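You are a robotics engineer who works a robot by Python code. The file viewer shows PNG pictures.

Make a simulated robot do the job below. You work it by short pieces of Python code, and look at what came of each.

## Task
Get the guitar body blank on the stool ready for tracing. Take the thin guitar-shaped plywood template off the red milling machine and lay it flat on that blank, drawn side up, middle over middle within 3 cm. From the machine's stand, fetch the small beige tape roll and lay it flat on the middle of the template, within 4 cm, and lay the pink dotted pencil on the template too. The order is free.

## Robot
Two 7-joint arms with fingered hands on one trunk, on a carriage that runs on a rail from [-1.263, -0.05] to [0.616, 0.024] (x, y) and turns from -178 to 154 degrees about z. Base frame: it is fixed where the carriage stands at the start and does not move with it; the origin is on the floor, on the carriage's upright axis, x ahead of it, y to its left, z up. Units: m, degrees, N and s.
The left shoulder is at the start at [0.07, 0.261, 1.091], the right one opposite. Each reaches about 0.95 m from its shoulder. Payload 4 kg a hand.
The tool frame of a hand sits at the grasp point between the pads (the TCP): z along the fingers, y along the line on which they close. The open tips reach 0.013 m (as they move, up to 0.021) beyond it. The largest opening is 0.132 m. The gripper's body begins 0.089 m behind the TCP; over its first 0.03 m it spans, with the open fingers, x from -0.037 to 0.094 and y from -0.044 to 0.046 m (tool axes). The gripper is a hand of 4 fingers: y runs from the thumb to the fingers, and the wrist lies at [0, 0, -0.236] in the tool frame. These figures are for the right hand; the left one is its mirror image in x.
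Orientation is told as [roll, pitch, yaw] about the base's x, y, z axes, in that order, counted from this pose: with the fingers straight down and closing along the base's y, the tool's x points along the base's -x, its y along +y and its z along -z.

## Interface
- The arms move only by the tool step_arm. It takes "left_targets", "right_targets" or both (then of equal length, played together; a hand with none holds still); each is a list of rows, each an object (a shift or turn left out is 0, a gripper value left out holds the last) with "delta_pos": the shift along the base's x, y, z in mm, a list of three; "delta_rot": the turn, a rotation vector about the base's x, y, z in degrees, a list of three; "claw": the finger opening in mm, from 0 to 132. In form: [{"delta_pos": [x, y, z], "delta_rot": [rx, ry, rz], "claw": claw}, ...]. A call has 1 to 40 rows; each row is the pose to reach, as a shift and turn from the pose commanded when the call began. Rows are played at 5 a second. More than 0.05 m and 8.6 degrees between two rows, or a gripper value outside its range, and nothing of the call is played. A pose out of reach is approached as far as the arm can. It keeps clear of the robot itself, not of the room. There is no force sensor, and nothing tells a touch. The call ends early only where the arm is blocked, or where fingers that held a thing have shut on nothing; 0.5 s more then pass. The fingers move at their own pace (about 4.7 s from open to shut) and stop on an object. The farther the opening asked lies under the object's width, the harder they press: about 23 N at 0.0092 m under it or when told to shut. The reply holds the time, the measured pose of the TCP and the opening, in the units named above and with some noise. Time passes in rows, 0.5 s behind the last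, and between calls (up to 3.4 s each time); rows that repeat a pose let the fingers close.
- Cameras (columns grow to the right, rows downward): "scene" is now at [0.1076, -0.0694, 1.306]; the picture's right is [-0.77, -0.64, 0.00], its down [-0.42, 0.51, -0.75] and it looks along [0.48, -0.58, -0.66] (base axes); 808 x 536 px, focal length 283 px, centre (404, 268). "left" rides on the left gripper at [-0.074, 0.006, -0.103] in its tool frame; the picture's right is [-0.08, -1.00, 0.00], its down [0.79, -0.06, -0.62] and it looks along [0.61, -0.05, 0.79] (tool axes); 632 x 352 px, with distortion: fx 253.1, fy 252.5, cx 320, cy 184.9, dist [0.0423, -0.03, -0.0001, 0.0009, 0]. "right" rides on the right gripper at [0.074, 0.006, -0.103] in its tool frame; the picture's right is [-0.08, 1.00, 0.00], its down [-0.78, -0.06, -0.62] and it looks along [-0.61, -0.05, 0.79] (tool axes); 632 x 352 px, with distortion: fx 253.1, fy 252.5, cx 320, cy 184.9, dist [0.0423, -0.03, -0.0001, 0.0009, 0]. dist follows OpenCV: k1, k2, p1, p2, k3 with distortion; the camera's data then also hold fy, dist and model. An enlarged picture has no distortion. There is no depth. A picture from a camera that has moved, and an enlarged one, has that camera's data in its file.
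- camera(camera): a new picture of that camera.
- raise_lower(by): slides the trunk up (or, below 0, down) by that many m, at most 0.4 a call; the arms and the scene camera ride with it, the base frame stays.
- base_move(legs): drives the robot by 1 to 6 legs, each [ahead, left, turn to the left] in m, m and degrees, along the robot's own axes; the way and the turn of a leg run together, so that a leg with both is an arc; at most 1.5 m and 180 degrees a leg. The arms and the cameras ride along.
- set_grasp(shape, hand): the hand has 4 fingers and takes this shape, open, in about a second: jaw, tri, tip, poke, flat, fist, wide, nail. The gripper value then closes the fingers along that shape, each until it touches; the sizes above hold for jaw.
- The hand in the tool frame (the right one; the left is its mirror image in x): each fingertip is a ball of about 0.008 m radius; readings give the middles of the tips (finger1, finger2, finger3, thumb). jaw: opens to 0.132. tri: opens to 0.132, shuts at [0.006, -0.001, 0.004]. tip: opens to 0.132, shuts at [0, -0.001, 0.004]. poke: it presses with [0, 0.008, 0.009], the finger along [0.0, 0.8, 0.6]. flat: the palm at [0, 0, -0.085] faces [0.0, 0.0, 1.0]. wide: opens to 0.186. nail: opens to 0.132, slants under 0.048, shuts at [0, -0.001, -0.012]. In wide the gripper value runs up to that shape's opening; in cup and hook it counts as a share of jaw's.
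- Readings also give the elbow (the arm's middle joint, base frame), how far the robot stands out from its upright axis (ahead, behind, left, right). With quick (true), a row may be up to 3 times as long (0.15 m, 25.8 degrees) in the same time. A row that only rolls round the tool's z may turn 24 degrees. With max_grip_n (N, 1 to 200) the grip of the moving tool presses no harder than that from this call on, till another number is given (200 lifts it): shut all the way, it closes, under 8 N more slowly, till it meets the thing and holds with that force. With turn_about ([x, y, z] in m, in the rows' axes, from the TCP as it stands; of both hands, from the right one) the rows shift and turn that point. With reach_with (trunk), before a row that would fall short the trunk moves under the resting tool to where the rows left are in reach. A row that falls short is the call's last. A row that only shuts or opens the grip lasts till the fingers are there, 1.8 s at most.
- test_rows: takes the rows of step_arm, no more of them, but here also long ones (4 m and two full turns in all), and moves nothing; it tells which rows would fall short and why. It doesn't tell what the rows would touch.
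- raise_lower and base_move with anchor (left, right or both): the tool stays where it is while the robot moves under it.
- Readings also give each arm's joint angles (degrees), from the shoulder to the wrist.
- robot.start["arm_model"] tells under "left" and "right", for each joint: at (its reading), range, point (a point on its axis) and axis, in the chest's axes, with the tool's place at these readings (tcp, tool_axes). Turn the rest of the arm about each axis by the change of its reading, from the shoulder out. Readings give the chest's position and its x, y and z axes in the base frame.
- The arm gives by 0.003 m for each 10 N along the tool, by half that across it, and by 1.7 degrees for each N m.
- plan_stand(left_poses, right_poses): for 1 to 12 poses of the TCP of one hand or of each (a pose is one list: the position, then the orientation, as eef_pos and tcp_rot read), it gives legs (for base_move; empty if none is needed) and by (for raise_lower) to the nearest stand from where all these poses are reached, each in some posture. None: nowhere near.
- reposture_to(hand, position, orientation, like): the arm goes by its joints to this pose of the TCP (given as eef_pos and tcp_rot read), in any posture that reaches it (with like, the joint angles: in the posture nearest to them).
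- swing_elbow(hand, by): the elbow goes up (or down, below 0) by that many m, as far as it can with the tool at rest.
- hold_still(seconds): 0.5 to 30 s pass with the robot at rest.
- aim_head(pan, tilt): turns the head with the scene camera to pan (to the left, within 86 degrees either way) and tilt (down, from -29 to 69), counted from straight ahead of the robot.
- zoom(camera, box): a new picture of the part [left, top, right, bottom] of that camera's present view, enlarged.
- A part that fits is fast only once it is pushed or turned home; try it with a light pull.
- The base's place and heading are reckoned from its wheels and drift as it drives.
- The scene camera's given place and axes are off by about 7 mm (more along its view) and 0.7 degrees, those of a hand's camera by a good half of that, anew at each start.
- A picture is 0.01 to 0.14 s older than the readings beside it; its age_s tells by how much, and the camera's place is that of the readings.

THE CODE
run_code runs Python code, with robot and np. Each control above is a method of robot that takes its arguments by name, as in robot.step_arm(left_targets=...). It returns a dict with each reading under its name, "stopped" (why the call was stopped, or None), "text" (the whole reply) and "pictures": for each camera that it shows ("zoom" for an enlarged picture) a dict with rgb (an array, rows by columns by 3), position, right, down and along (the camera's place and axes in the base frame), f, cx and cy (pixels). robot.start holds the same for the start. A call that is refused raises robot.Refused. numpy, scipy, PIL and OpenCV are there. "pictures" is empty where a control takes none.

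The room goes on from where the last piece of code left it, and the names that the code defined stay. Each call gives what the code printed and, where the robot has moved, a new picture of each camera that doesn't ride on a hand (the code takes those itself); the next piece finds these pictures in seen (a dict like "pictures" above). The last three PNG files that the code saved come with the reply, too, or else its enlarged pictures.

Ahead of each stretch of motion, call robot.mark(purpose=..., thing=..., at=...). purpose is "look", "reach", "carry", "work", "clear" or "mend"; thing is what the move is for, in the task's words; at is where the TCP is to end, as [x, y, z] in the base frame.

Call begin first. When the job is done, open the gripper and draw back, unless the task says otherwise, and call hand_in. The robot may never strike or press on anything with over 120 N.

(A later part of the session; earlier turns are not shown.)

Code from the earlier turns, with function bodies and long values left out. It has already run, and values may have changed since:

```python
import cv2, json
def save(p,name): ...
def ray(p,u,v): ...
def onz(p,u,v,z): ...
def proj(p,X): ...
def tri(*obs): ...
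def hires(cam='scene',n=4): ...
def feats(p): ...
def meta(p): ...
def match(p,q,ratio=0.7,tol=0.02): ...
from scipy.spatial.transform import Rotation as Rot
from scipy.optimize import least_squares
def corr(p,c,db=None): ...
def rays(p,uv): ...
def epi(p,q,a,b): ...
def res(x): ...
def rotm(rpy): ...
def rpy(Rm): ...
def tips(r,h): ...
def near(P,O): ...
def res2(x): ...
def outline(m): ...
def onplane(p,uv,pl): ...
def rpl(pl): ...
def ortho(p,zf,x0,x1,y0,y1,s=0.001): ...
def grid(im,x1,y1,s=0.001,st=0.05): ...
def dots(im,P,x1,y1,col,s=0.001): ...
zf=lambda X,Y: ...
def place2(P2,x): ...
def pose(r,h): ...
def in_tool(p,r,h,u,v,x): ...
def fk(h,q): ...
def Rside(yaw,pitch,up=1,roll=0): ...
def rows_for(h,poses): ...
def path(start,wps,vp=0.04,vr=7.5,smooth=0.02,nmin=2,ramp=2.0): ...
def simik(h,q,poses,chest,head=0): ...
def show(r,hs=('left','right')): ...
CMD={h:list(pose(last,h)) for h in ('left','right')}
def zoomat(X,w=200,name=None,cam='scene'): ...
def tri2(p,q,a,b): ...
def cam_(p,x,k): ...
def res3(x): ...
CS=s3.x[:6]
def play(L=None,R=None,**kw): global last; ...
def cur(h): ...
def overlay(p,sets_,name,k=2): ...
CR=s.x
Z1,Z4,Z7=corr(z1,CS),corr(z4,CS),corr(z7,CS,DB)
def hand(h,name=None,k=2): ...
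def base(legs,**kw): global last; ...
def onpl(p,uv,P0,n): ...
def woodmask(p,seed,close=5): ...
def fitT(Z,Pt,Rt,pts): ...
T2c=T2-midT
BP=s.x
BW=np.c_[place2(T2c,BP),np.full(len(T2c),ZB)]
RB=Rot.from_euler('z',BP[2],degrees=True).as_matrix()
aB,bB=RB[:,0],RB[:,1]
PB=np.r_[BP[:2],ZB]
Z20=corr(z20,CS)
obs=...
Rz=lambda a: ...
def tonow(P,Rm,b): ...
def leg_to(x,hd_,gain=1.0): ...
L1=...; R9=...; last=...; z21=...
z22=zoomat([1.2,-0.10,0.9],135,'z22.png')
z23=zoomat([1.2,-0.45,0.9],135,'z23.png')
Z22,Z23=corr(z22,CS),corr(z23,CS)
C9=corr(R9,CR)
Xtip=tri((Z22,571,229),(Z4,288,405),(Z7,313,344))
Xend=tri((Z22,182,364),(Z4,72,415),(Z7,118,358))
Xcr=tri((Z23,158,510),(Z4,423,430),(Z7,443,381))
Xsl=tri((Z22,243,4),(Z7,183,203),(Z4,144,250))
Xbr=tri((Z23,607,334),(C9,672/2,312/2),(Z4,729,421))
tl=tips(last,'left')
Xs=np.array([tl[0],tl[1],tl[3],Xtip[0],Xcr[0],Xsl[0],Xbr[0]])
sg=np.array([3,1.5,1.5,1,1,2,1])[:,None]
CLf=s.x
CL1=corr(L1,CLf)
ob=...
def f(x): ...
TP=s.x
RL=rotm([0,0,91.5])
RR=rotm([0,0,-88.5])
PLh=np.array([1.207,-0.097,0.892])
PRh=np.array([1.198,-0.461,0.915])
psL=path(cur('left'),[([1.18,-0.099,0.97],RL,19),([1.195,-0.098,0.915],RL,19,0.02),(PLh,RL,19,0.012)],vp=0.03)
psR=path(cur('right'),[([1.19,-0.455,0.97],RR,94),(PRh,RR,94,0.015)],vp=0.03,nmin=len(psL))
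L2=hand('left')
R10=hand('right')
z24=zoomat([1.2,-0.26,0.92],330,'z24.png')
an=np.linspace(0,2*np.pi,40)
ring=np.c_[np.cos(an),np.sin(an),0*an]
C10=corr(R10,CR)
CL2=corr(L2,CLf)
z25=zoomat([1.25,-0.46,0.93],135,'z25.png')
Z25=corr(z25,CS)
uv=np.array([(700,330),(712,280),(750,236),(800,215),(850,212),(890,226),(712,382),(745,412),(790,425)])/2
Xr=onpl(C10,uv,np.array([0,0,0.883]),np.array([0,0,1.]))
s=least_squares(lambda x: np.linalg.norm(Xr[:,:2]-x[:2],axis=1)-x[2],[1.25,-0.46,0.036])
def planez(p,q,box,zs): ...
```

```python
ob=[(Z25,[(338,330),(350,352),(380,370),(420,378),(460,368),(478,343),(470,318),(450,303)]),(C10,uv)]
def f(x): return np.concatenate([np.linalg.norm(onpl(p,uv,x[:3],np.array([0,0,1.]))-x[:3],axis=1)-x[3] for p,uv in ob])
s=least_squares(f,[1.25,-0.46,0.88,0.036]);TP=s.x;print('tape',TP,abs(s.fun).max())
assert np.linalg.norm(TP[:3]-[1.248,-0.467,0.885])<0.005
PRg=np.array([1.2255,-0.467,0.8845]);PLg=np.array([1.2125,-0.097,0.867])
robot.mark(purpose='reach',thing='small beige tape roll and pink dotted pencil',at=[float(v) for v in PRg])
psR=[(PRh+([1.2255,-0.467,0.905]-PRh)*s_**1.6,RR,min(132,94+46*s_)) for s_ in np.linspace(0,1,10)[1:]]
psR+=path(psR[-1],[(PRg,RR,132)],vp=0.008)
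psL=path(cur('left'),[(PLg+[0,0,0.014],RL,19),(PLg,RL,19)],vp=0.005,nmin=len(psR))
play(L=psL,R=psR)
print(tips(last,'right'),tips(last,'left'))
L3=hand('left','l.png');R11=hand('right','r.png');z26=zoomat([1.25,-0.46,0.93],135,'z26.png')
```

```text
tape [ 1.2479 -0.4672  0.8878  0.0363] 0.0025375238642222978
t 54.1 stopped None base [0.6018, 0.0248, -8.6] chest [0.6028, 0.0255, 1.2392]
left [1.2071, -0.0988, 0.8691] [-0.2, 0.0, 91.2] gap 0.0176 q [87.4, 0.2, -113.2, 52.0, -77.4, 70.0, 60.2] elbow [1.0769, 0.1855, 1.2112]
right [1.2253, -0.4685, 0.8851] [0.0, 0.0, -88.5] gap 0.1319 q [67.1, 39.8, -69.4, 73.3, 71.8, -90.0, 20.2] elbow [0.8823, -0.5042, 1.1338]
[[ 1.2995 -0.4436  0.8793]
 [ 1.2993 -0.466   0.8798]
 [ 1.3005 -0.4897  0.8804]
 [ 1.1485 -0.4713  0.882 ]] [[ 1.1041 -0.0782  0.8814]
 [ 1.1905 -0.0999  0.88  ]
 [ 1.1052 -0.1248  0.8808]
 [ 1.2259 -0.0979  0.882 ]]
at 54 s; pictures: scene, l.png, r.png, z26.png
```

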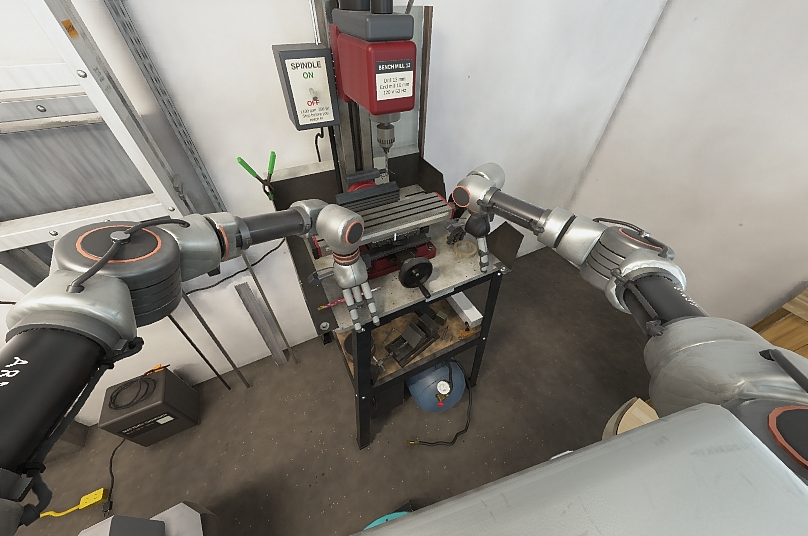

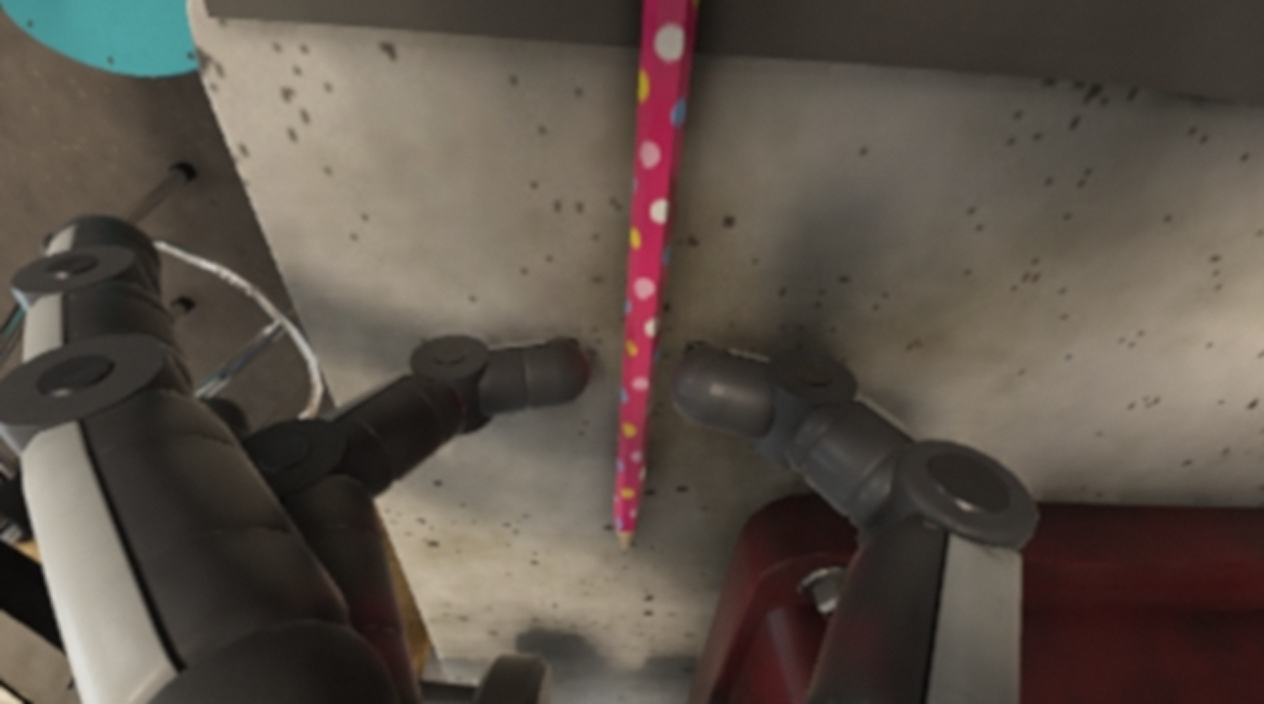

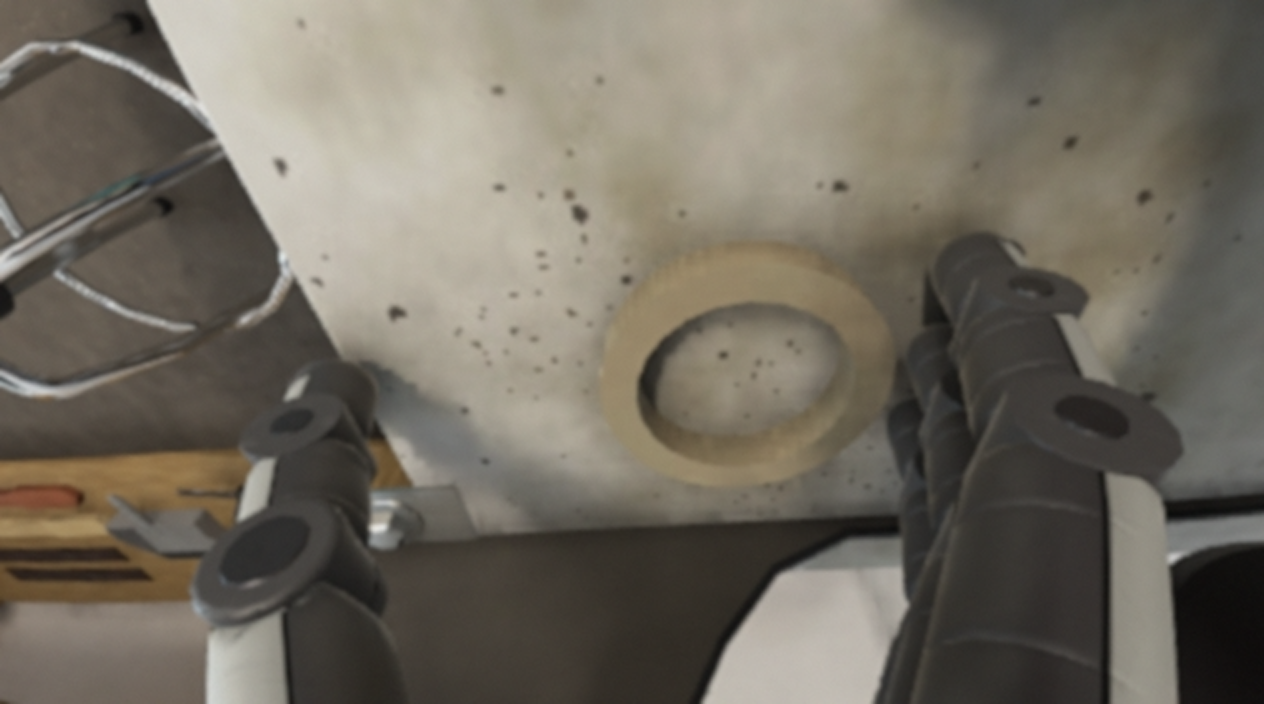

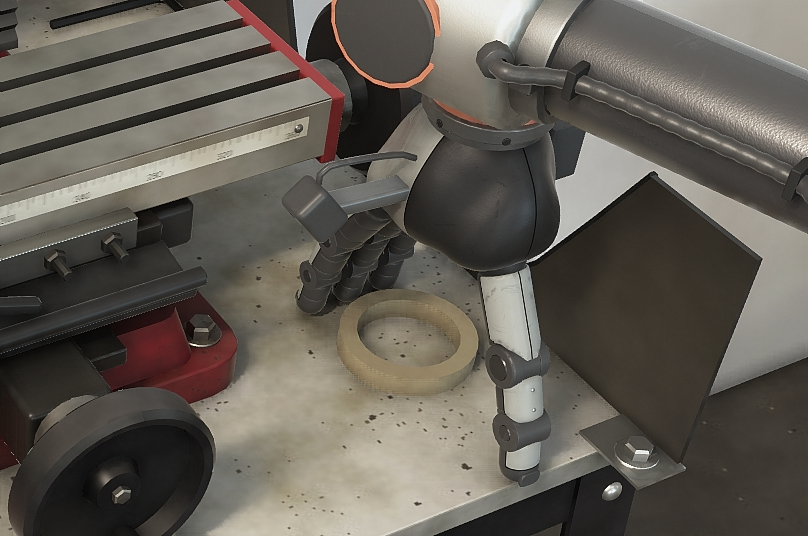

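```python
zl=robot.zoom(camera='left',box=[236,135,396,224])['pictures']['zoom'];save(zl,'l.png')
CL3=corr(L3,CLf);C11=corr(R11,CR)
print(planez(CL1,CL3,(1.225,1.30,-0.08,-0.04),np.arange(0.855,0.885,0.001)),planez(CL1,CL3,(1.14,1.2,-0.08,-0.04),np.arange(0.855,0.885,0.001)))
print(tri((CL1,767/2,303/2),(CL3,625/2,552/2)),tri((Z22,571,229),(CL3,625/2,552/2)))
print(tri((C9,830/2,129/2),(C11,580/2,214/2)),tri((C9,710/2,104/2),(C11,280/2,166/2)),tri((Z25,372,417),(C11,580/2,214/2)))
```

```text
[(0.49, np.float64(0.873), 2), (0.49, np.float64(0.875), 2), (0.5, np.float64(0.874), 2)] [(0.81, np.float64(0.874), 5), (0.82, np.float64(0.875), 6), (0.82, np.float64(0.876), 8)]
(array([ 1.2157, -0.1823,  0.8741]), [0.0004, 0.0004]) (array([ 1.2152, -0.1819,  0.8735]), [0.0013, 0.0013])
(array([ 1.2128, -0.4274,  0.8745]), [0.0, 0.0]) (array([ 1.1534, -0.4141,  0.8751]), [0.0008, 0.0008]) (array([ 1.2126, -0.4281,  0.872 ]), [0.0003, 0.0003])
at 54 s; pictures: l.png
```

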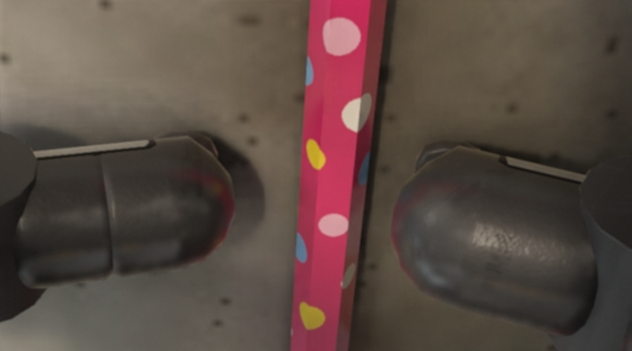

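```python
robot.mark(purpose='reach',thing='small beige tape roll and pink dotted pencil',at=[float(v) for v in PRg])
PRg2=PRg+[0,0,0.001]
play(L=[(PLg,RL,0)]*8,R=[(PRg2,RR,55)]*14,max_grip_n=5)
print(last['left_fingertips'],last['right_fingertips'])
L4=hand('left','l.png');R12=hand('right','r.png')
```

```text
t 57.6 stopped None base [0.6018, 0.0248, -8.6] chest [0.6023, 0.0256, 1.2392]
left [1.2073, -0.0985, 0.8685] [-0.1, 0.1, 91.4] gap 0.0019 q [87.4, 0.2, -113.2, 52.0, -77.3, 70.1, 60.1] elbow [1.0769, 0.1855, 1.2112]
right [1.2254, -0.4689, 0.8856] [0.1, -0.1, -88.5] gap 0.063 q [67.2, 39.8, -69.4, 73.2, 71.8, -90.0, 20.1] elbow [0.8823, -0.5042, 1.1338]
[[-0.0232, 0.0849, -0.0006], [0.0, 0.0071, -0.0103], [0.0231, 0.0836, 0.0011], [-0.0002, -0.0112, -0.0133]] [[0.0228, 0.034, 0.0053], [0.0004, 0.0376, 0.0048], [-0.0229, 0.0368, 0.0063], [0.0004, -0.0465, 0.0028]]
at 58 s; pictures: scene, l.png, r.png
```

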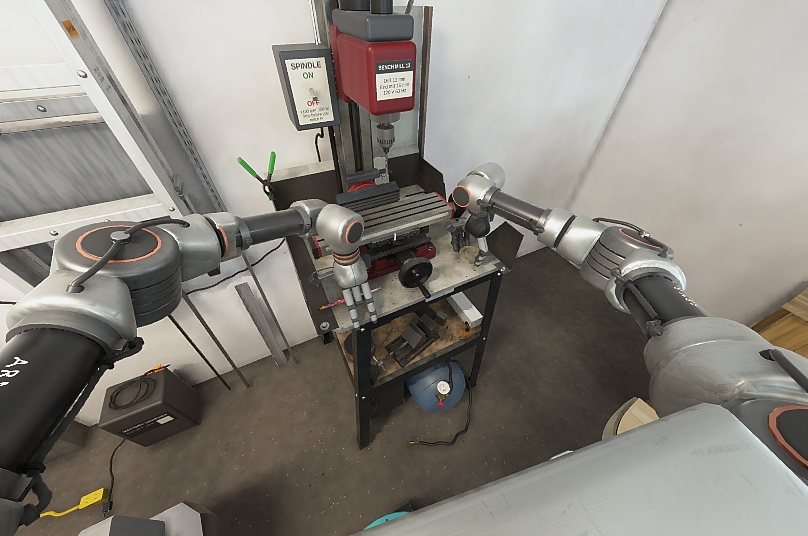

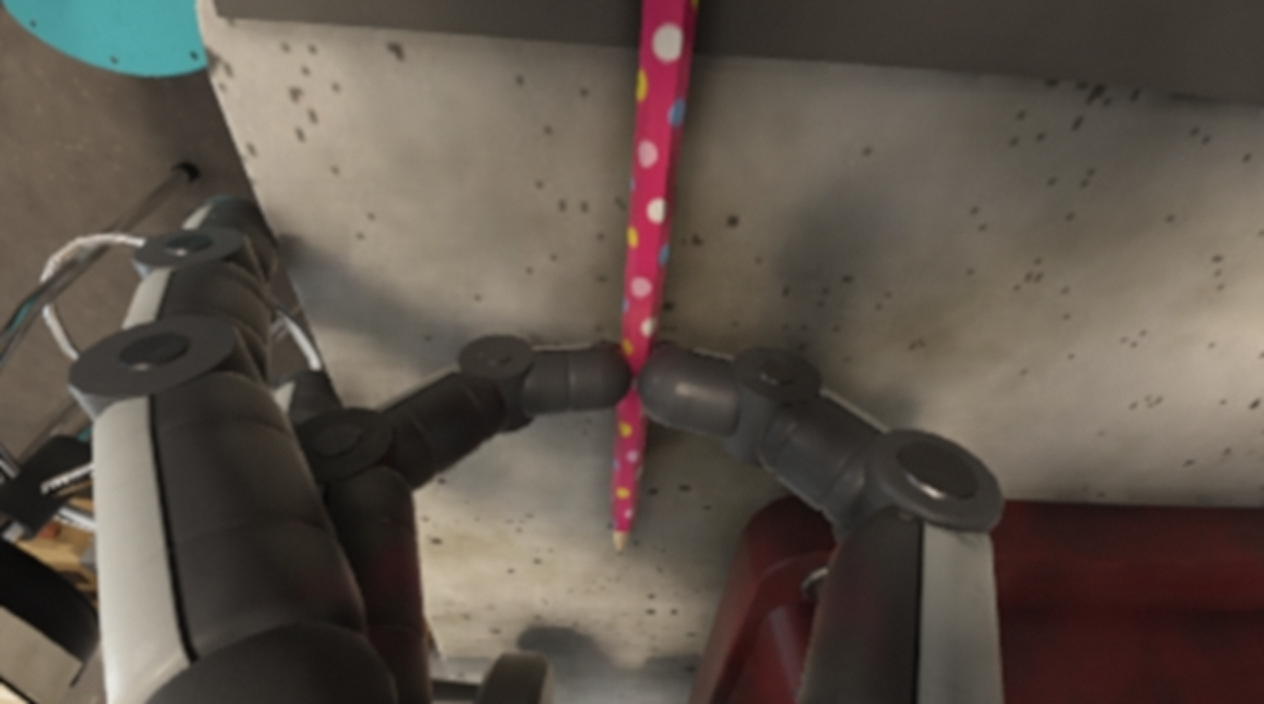

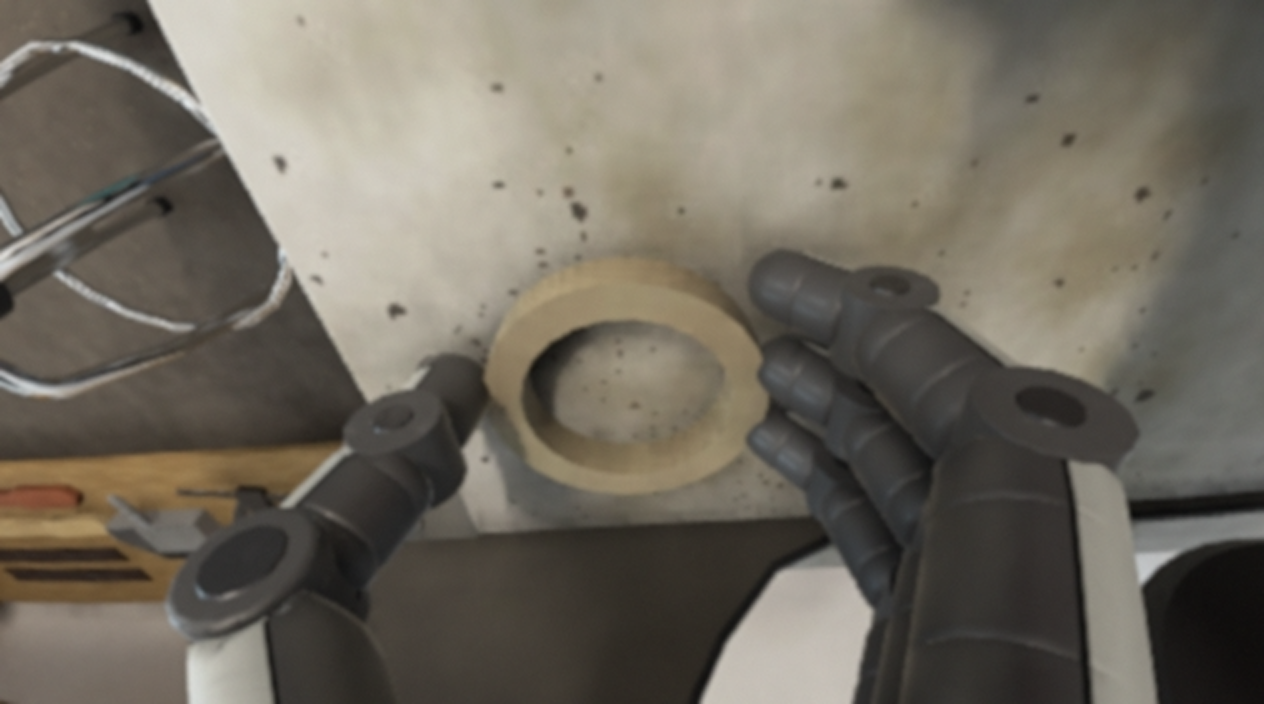

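```python
grip=last
robot.mark(purpose='carry',thing='small beige tape roll and pink dotted pencil',at=[0.495,-0.612,0.835])
play(L=[(PLg+[0,0,d],RL,0) for d in (0.005,0.013,0.021,0.029)],R=[(PRg2+[-d*0.15,0,d],RR,55) for d in (0.005,0.013,0.021,0.029)])
print(last['left_fingertips'],last['right_fingertips'])
L5=hand('left','l.png');R13=hand('right','r.png');z27=zoomat([1.2,-0.26,0.92],330,'z27.png')
```

```text
t 58.8 stopped None base [0.6018, 0.0248, -8.6] chest [0.603, 0.0231, 1.2408]
left [1.209, -0.0967, 0.8962] [-0.2, 0.2, 91.5] gap 0.0019 q [89.9, 1.3, -112.3, 54.2, -76.7, 71.8, 60.9] elbow [1.0798, 0.1939, 1.2272]
right [1.2192, -0.4684, 0.9148] [0.0, -0.1, -88.5] gap 0.063 q [69.5, 41.5, -69.7, 76.3, 73.7, -92.3, 21.5] elbow [0.8816, -0.5078, 1.1438]
[[-0.0228, 0.082, 0.0028], [0.0, 0.0071, -0.0103], [0.0228, 0.0819, 0.0015], [-0.0002, -0.0112, -0.0133]] [[0.0228, 0.034, 0.0053], [0.0004, 0.0376, 0.0048], [-0.0229, 0.0368, 0.0063], [0.0004, -0.0465, 0.0028]]
at 59 s; pictures: scene, l.png, r.png, z27.png
```

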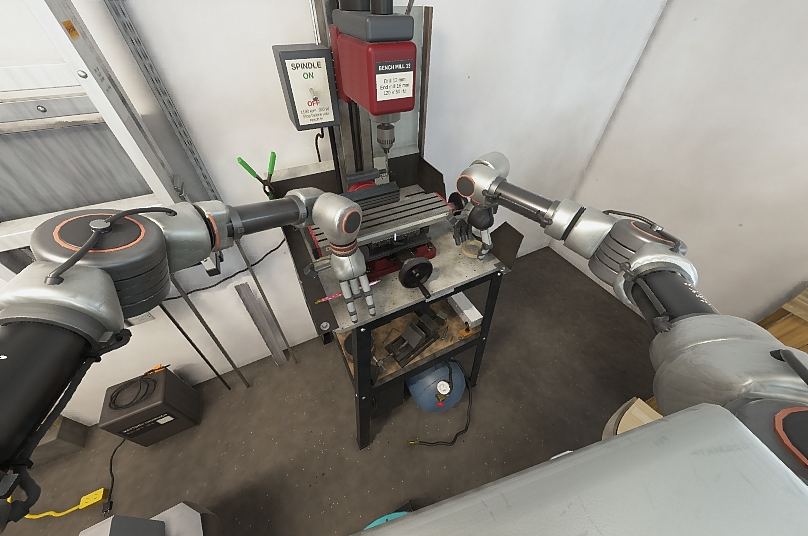

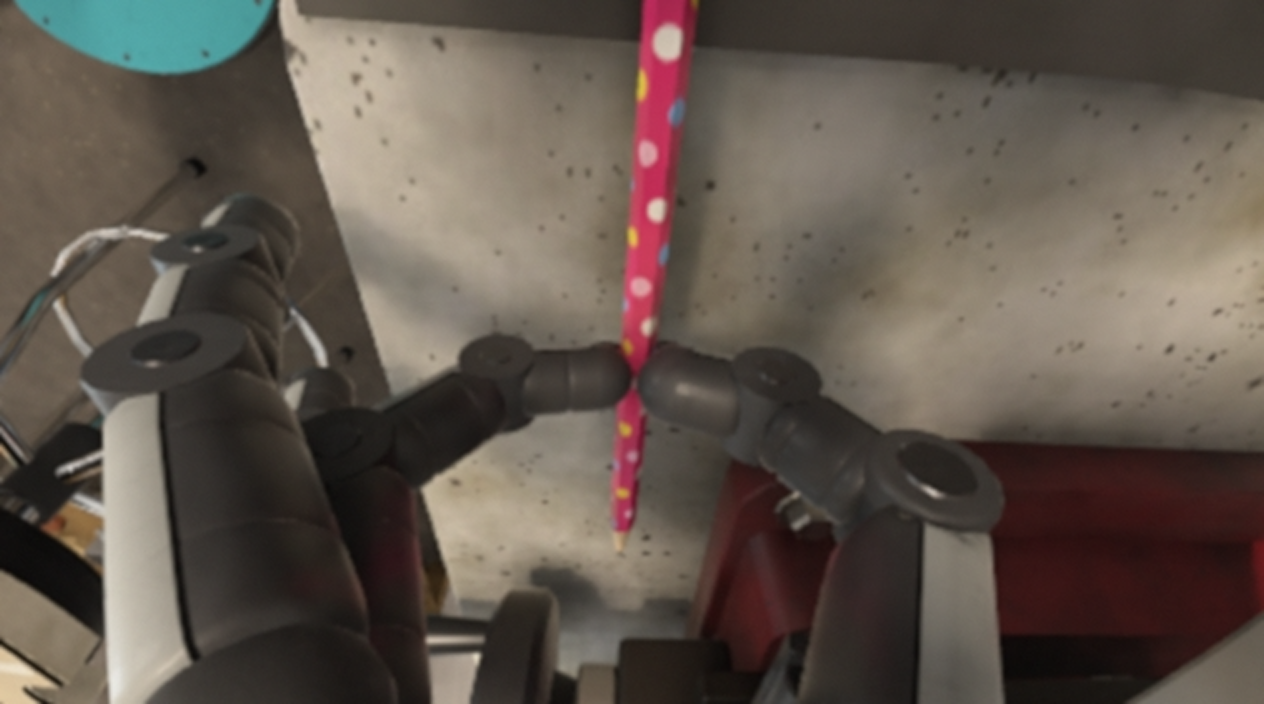

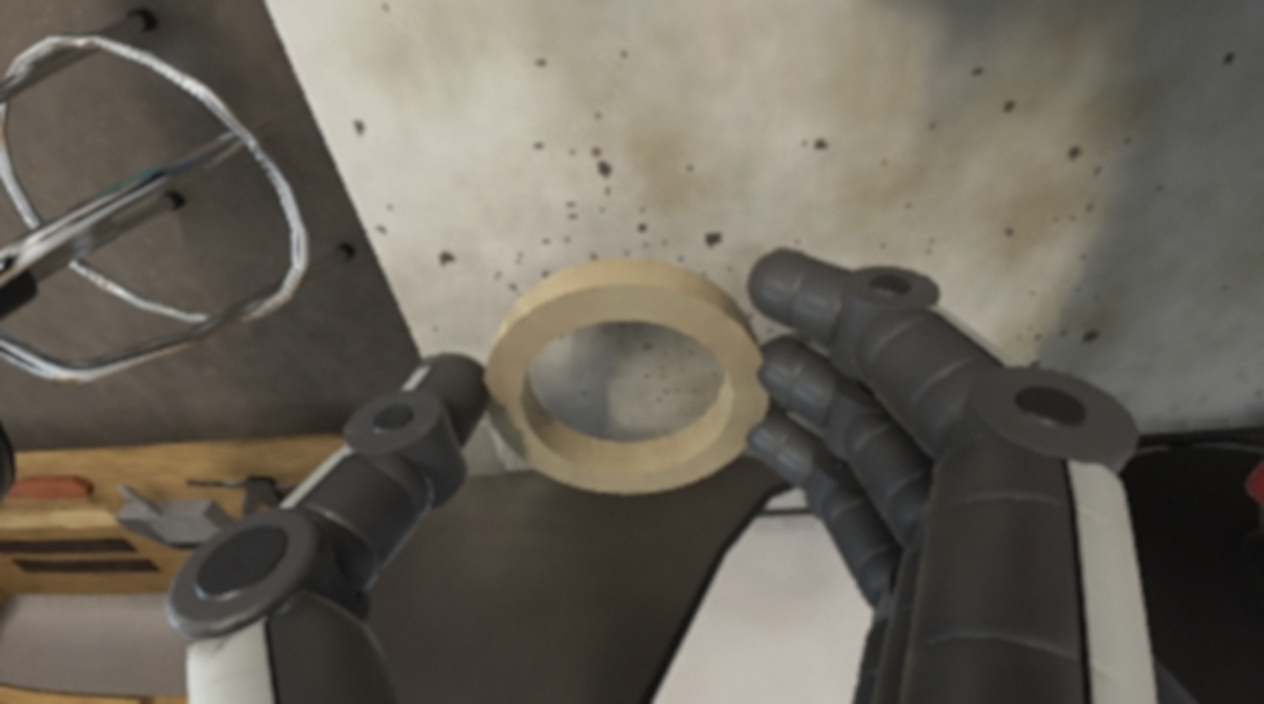

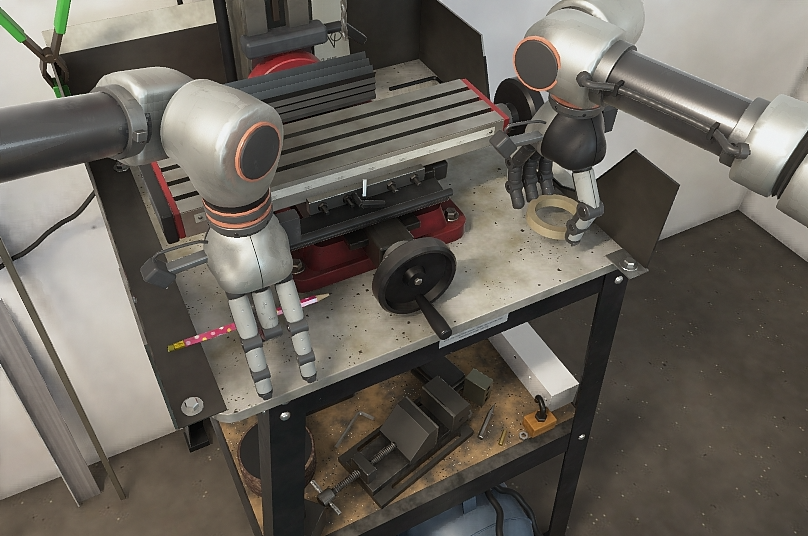

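```python
robot.mark(purpose='carry',thing='small beige tape roll and pink dotted pencil',at=[0.495,-0.612,0.835])
psL=path(cur('left'),[([1.18,-0.107,0.935],RL,0,0.015),([1.10,-0.11,0.98],RL,0)],vp=0.02)
psR=path(cur('right'),[([1.19,-0.445,0.955],RR,55,0.018),([1.085,-0.38,0.99],RR,55)],vp=0.025,nmin=len(psL))
play(L=psL,R=psR)
L6=hand('left');R14=hand('right')
def pink(p): im=p['rgb'].astype(int);return int(((im[...,0]>130)&(im[...,1]<70)&(im[...,2]>50))[:,295:360].sum())
print(pink(L5),pink(L6))
if not last['stopped'] and pink(L6)>0.6*pink(L5) and last['right_finger_gap']>0.059:
    base([leg_to(0.5,-90)])
    last=robot.aim_head(pan=-3,tilt=48)
    L7=hand('left','l.png',1);R15=hand('right','r.png',1)
    z28=zoomat([0.48,-0.6,0.82],260);overlay(corr(z28,CS),[(BW[::8]+[-0.004,-0.002,0.006],(255,0,0),0.001)],'z28.png',1)
```

```text
t 61.2 stopped None base [0.6018, 0.0248, -8.6] chest [0.6032, 0.023, 1.241]
left [1.0969, -0.1105, 0.9813] [-0.2, 0.2, 91.5] gap 0.0018 q [101.2, 3.8, -110.0, 79.5, -75.2, 73.4, 81.7] elbow [1.0754, 0.2108, 1.2989]
right [1.0822, -0.382, 0.9922] [0.1, -0.2, -88.5] gap 0.063 q [67.8, 56.8, -64.7, 119.4, 82.4, -101.3, 49.0] elbow [0.8003, -0.5707, 1.1632]
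2393 2837
t 65.4 stopped None base [0.532, 0.0205, -87.7] chest [0.5315, 0.0222, 1.2404]
left [0.4922, -0.4885, 0.9799] [-0.2, 0.1, 12.2] gap 0.0018 q [101.1, 3.7, -110.0, 79.3, -75.1, 73.5, 81.6] elbow [0.804, -0.4092, 1.2999]
right [0.224, -0.525, 0.9915] [0.1, -0.1, -167.7] gap 0.063 q [67.8, 56.8, -64.7, 119.3, 82.6, -101.3, 48.9] elbow [-0.0129, -0.2829, 1.1659]
at 67 s; pictures: scene, l.png, r.png, z28.png
```

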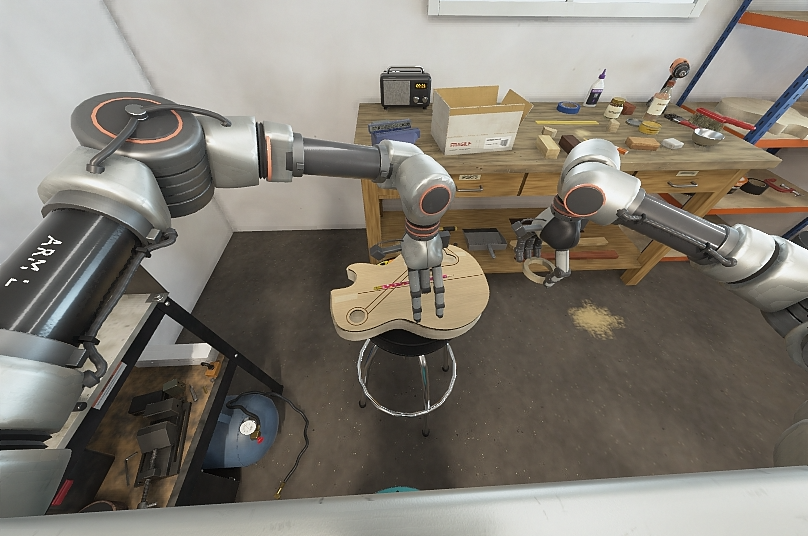

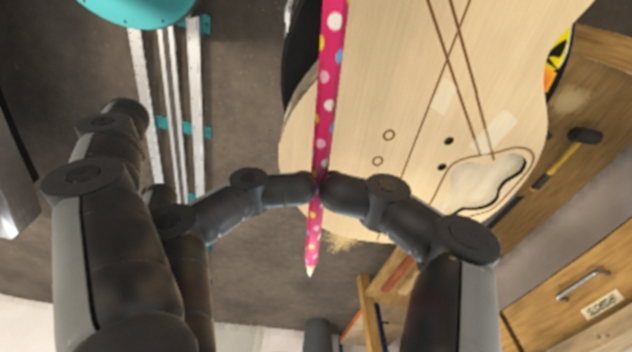

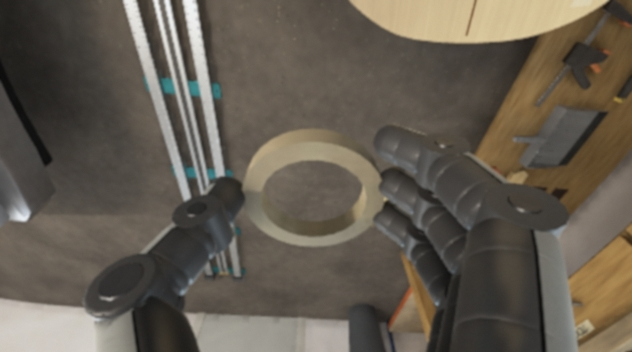

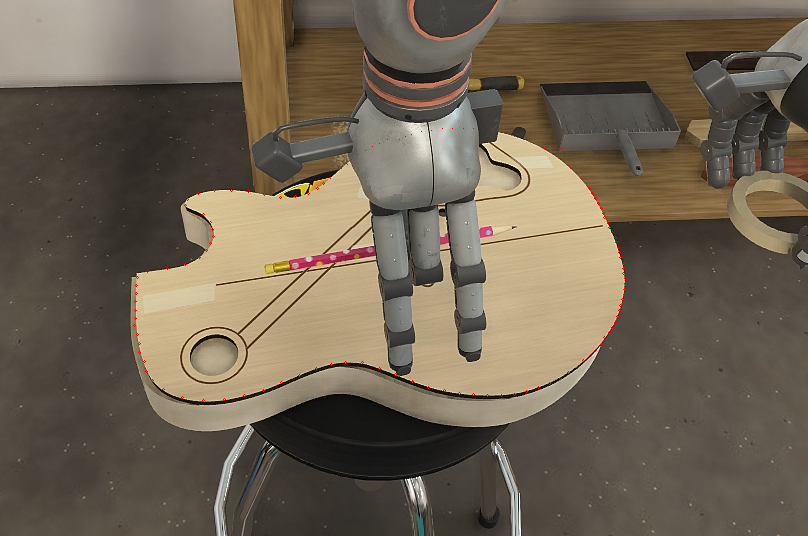

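```python
CL7=corr(L7,CLf);Z28=corr(z28,CS)
for k,uv_ in {'c1':(389,135),'c2':(377,161),'hole1':(449,141),'hole2':(442,167)}.items(): print(k,tri((CL7,*uv_),(Z20,*obs[k])))
print(tri((Z28,216,285),(Z20,*obs['line_far'])),tri((Z28,603,226),(Z20,*obs['line_near'])),tri((Z28,603,226),(corr(R15,CR),468,35)))
for x in (-0.18,-0.165,-0.11,-0.085,-0.06,0,0.015,0.03): print(x,T2c[abs(T2c[:,0]-x)<0.002,1].max())
PTm=PB+[-0.004,-0.002,0.0055]
RLp=Rot.from_rotvec(aB*np.radians(5)).as_matrix()@rotm([0,0,BP[2]])
PLp=PTm-0.08*aB+0.092*bB+[0,0,-0.003]
RRp=rotm([0,0,-168]);tc=PTm-0.007*aB+0.002*bB;PRp=tc-RRp@[-0.003,-0.005,0.0135]
print(PLp,PRp,[(PLp+RLp@np.array(t)-PTm)@RB for t in last['left_fingertips']])
PLa=np.array([0.72,-0.46,0.99])
print(robot.test_rows(left_targets=rows_for('left',[(PLp,RLp,0),(PLp+[0,0,0.06],RLp,0),(PLa,RLp,0),(PLa,RLp,0),(PLa,RLp,0)]),right_targets=rows_for('right',[cur('right')]*3+[(PRp+[0,0,0.05],RRp,55),(PRp,RRp,55)]))['text'])
```

```text
c1 (array([ 0.4588, -0.5851,  0.8209]), [0.0007, 0.0007])
c2 (array([ 0.4224, -0.5875,  0.821 ]), [0.0003, 0.0003])
hole1 (array([ 0.4718, -0.6539,  0.8214]), [0.0007, 0.0007])
hole2 (array([ 0.4378, -0.6678,  0.8211]), [0.0006, 0.0006])
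(array([ 0.6505, -0.5828,  0.8185]), [0.0001, 0.0001]) (array([ 0.286 , -0.6513,  0.8195]), [0.0005, 0.0005]) (array([ 0.2867, -0.6515,  0.8195]), [0.0009, 0.0009])
-0.18 0.11616614981415212
-0.165 0.1279924929179151
-0.11 0.15548666901250596
-0.085 0.15918221722739173
-0.06 0.15762605573321986
0 0.1343454739135746
0.015 0.12398906308141974
0.03 0.11330319684269366
[ 0.405  -0.5357  0.8167] [ 0.4974 -0.6148  0.8332] [array([-0.0572,  0.1739,  0.0014]), array([-0.08  ,  0.0982,  0.0079]), array([-0.1028,  0.1737,  0.0026]), array([-0.0798,  0.0797,  0.0093])]
every row is in reach
left fingertips at the last pose, as now bent (base frame): [[0.728, -0.376, 0.995], [0.719, -0.454, 1.001], [0.683, -0.384, 0.995], [0.723, -0.472, 1.002]]
right fingertips at the last pose, as now bent (base frame): [[0.527, -0.643, 0.829], [0.505, -0.651, 0.829], [0.482, -0.655, 0.827], [0.488, -0.57, 0.831]]
at 67 s; pictures: scene
```

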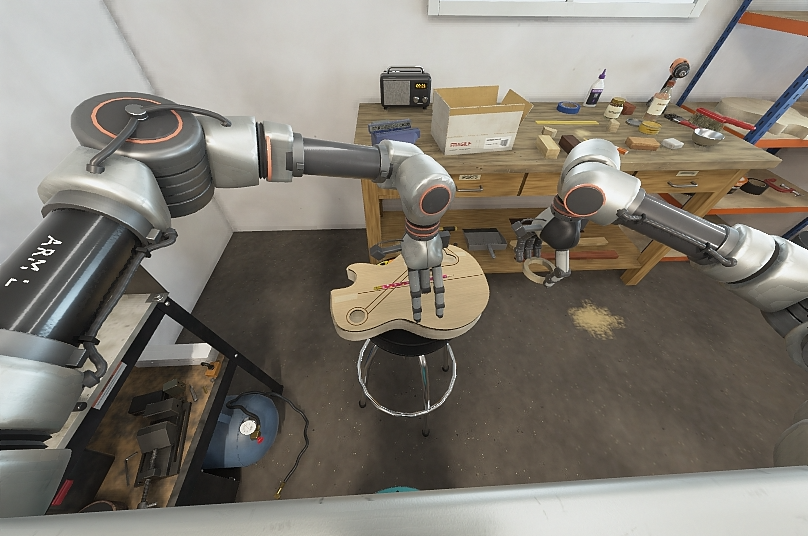

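```python
PLp=PTm-0.078*aB+0.092*bB+[0,0,-0.0025]
robot.mark(purpose='carry',thing='pink dotted pencil',at=[float(v) for v in PLp])
play(L=path(cur('left'),[(PLp+[0.003,0.002,0.04],RLp,0,0.025),(PLp+[0,0,0.012],RLp,0,0.014),(PLp,RLp,0,0.005)]))
print(last['left_fingertips'])
L8=hand('left','l.png');z29=zoomat(PLp,150,'z29.png')
```

```text
t 69.4 stopped None base [0.5321, 0.0205, -87.7] chest [0.5319, 0.0219, 1.2405]
left [0.4074, -0.5363, 0.8182] [4.8, -0.1, 10.6] gap 0.0018 q [78.8, -16.7, -114.3, 35.6, -74.7, 71.6, 59.8] elbow [0.6745, -0.3807, 1.161]
[[-0.0228, 0.082, 0.0028], [0.0, 0.0071, -0.0103], [0.0228, 0.0819, 0.0015], [-0.0002, -0.0112, -0.0133]]
at 69 s; pictures: scene, l.png, z29.png
```

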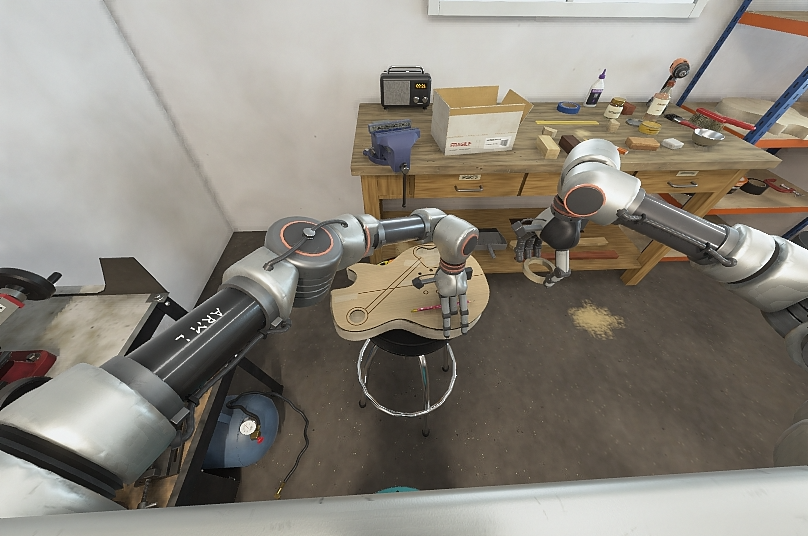

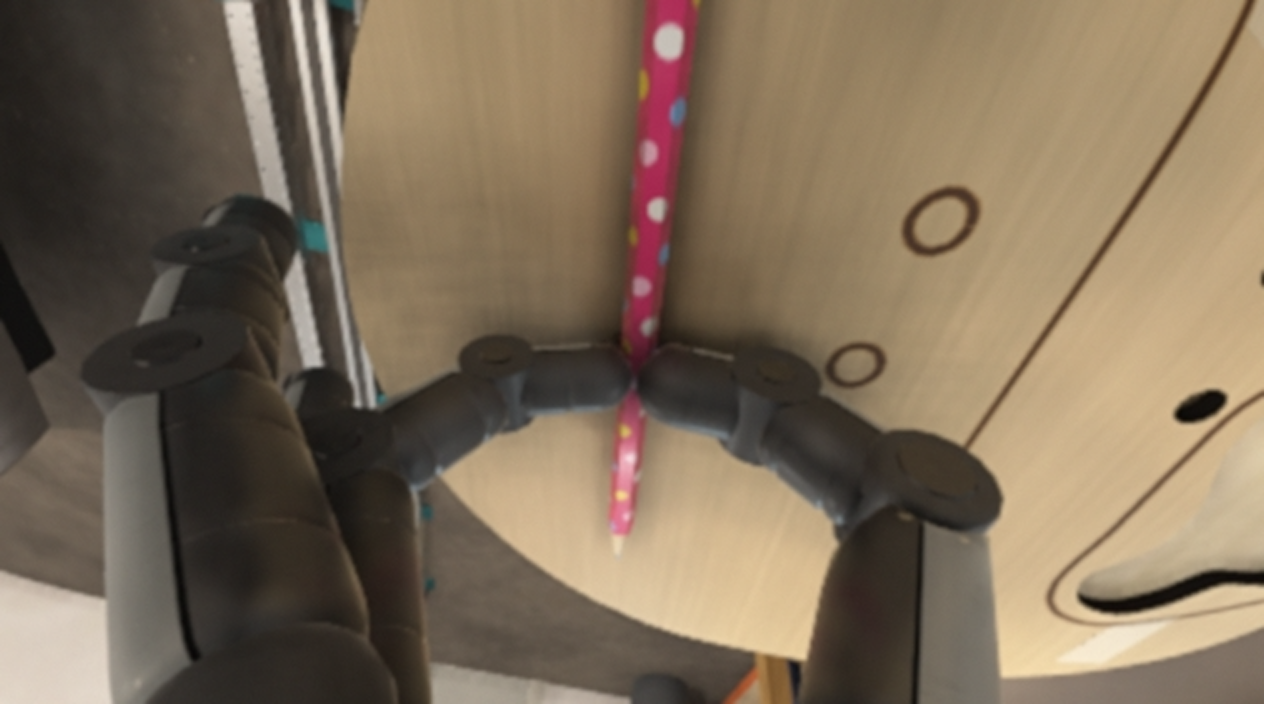

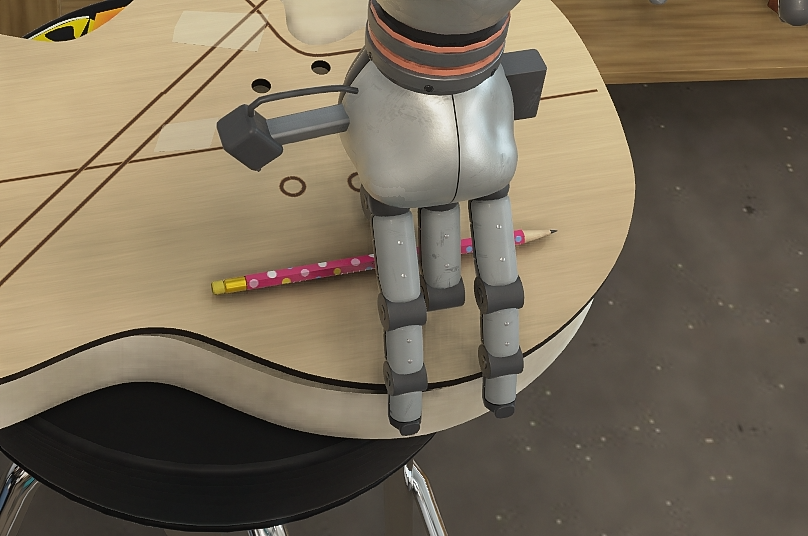

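```python
robot.mark(purpose='clear',thing='pink dotted pencil',at=[float(v) for v in PLp+[0,0,0.04]])
play(L=[(PLp,RLp,20)]+path((PLp,RLp,20),[(PLp+[0,0,0.04],RLp,20)],vp=0.012))
L9=hand('left','l.png',1)
PLa=np.array([0.75,-0.45,0.99])
psL=path(cur('left'),[(PLp+[0.04,0.01,0.085],RLp,20),(PLa,RLp,20)],vp=0.04)
psR=path(cur('right'),[(PRp+[-0.02,0.005,0.06],RRp,55,0.026),(PRp+[0,0,0.015],RRp,55,0.015),(PRp+[0,0,0.0005],RRp,55,0.006)],ramp=3)
print([round(float(np.linalg.norm(a[0][:2]-b[0][:2])),2) for a,b in zip(psL+[psL[-1]]*20,psR)])
t=robot.test_rows(left_targets=rows_for('left',psL+[psL[-1]]*(len(psR)-len(psL))),right_targets=rows_for('right',psR))['text'];print(t)
if 'every row is in reach' in t:
    robot.mark(purpose='carry',thing='small beige tape roll',at=[float(v) for v in PRp])
    play(L=psL,R=psR)
    R16=hand('right','r.png');z30=zoomat(PTm,220,'z30.png')
```

```text
t 72.2 stopped None base [0.5321, 0.0205, -87.7] chest [0.5318, 0.0204, 1.2406]
left [0.4075, -0.5355, 0.8562] [4.8, -0.1, 10.6] gap 0.0212 q [83.1, -15.2, -112.6, 40.6, -73.9, 73.8, 62.4] elbow [0.6836, -0.3888, 1.1855]
[0.19, 0.19, 0.2, 0.22, 0.24, 0.25, 0.27, 0.29, 0.31, 0.33, 0.33, 0.33, 0.32, 0.31, 0.31, 0.3, 0.3, 0.3, 0.3, 0.3]
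every row is in reach
left fingertips at the last pose, as now bent (base frame): [[0.754, -0.347, 1.011], [0.747, -0.434, 1.002], [0.709, -0.356, 1.011], [0.754, -0.471, 1.0]]
right fingertips at the last pose, as now bent (base frame): [[0.527, -0.643, 0.829], [0.505, -0.651, 0.829], [0.482, -0.655, 0.828], [0.488, -0.57, 0.831]]
t 76.5 stopped None base [0.5321, 0.0205, -87.7] chest [0.5318, 0.0209, 1.2411]
left [0.7511, -0.4483, 0.9915] [4.9, 0.0, 10.6] gap 0.0212 q [104.8, 42.9, -113.3, 104.2, -77.8, 77.0, 65.5] elbow [1.037, -0.3163, 1.3049]
right [0.4973, -0.6146, 0.8348] [0.1, -0.1, -167.7] gap 0.0632 q [64.0, 12.8, -78.7, 79.2, 64.2, -89.9, 53.6] elbow [0.2358, -0.397, 1.0866]
at 76 s; pictures: scene, l.png, r.png, z30.png
```

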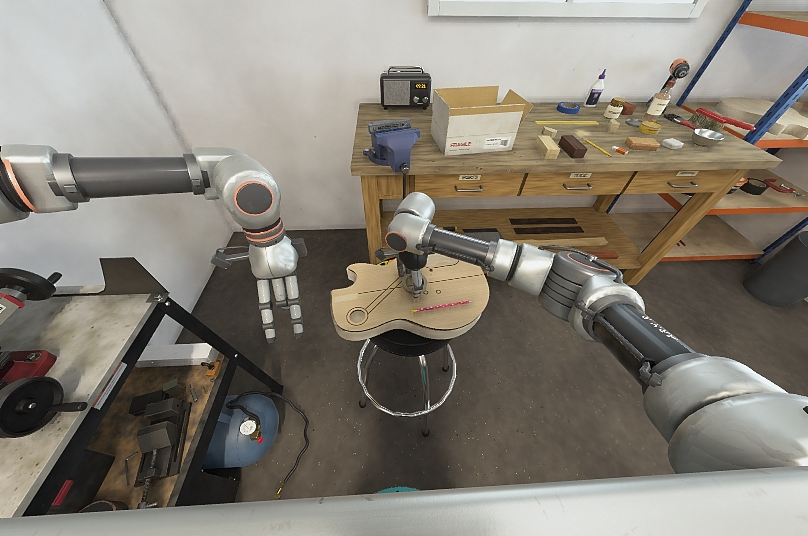

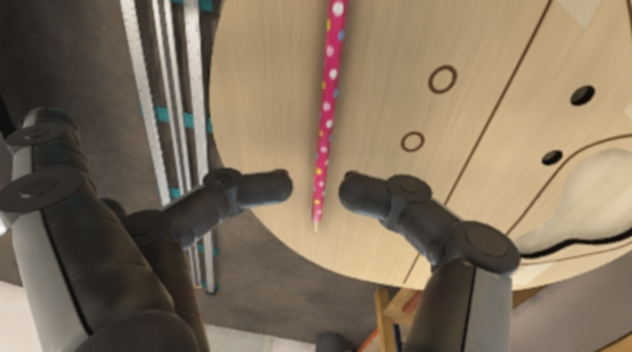

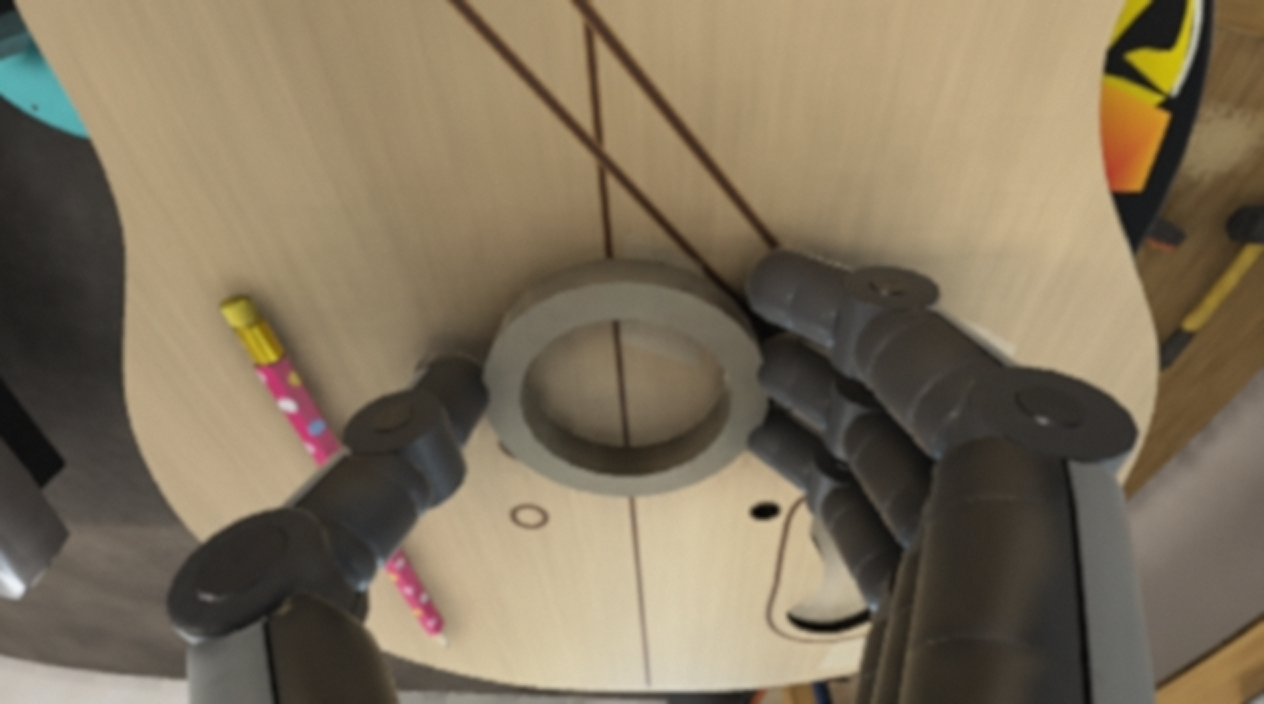

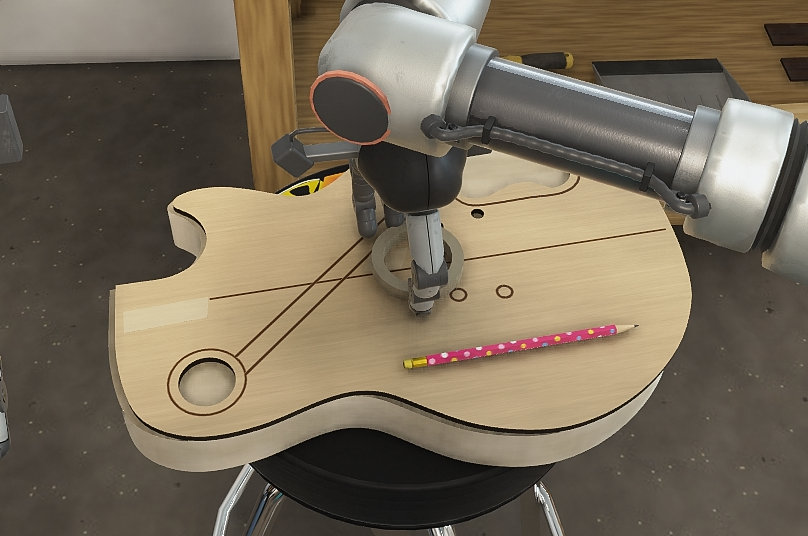

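```python
P0=CMD['right'][0];PRa=np.array([0.30,-0.52,1.0])
robot.mark(purpose='clear',thing='small beige tape roll',at=[float(v) for v in PRa])
play(R=[(P0,RRp,90)]+path((P0,RRp,90),[(P0+[0,0,0.06],RRp,90,0.016),(PRa,RRp,100)],vp=0.035))
z31=zoomat(PTm,200,'z31.png');Z31=corr(z31,CS)
overlay(Z31,[(BW[::8],(255,0,0),0.001),(ring*0.036+PTm+[0,0,0.014],(0,0,255),0.001)],'t.png',1)
z32=zoomat([1.2,-0.35,0.92],300,'z32.png')
```

```text
t 81.4 stopped None base [0.5321, 0.0205, -87.7] chest [0.5318, 0.0205, 1.2405]
right [0.2985, -0.5176, 0.9991] [-0.2, 0.2, -168.1] gap 0.099 q [72.3, 49.0, -69.1, 121.2, 84.0, -102.2, 59.8] elbow [0.0227, -0.325, 1.172]
at 81 s; pictures: scene, z31.png, t.png, z32.png
```

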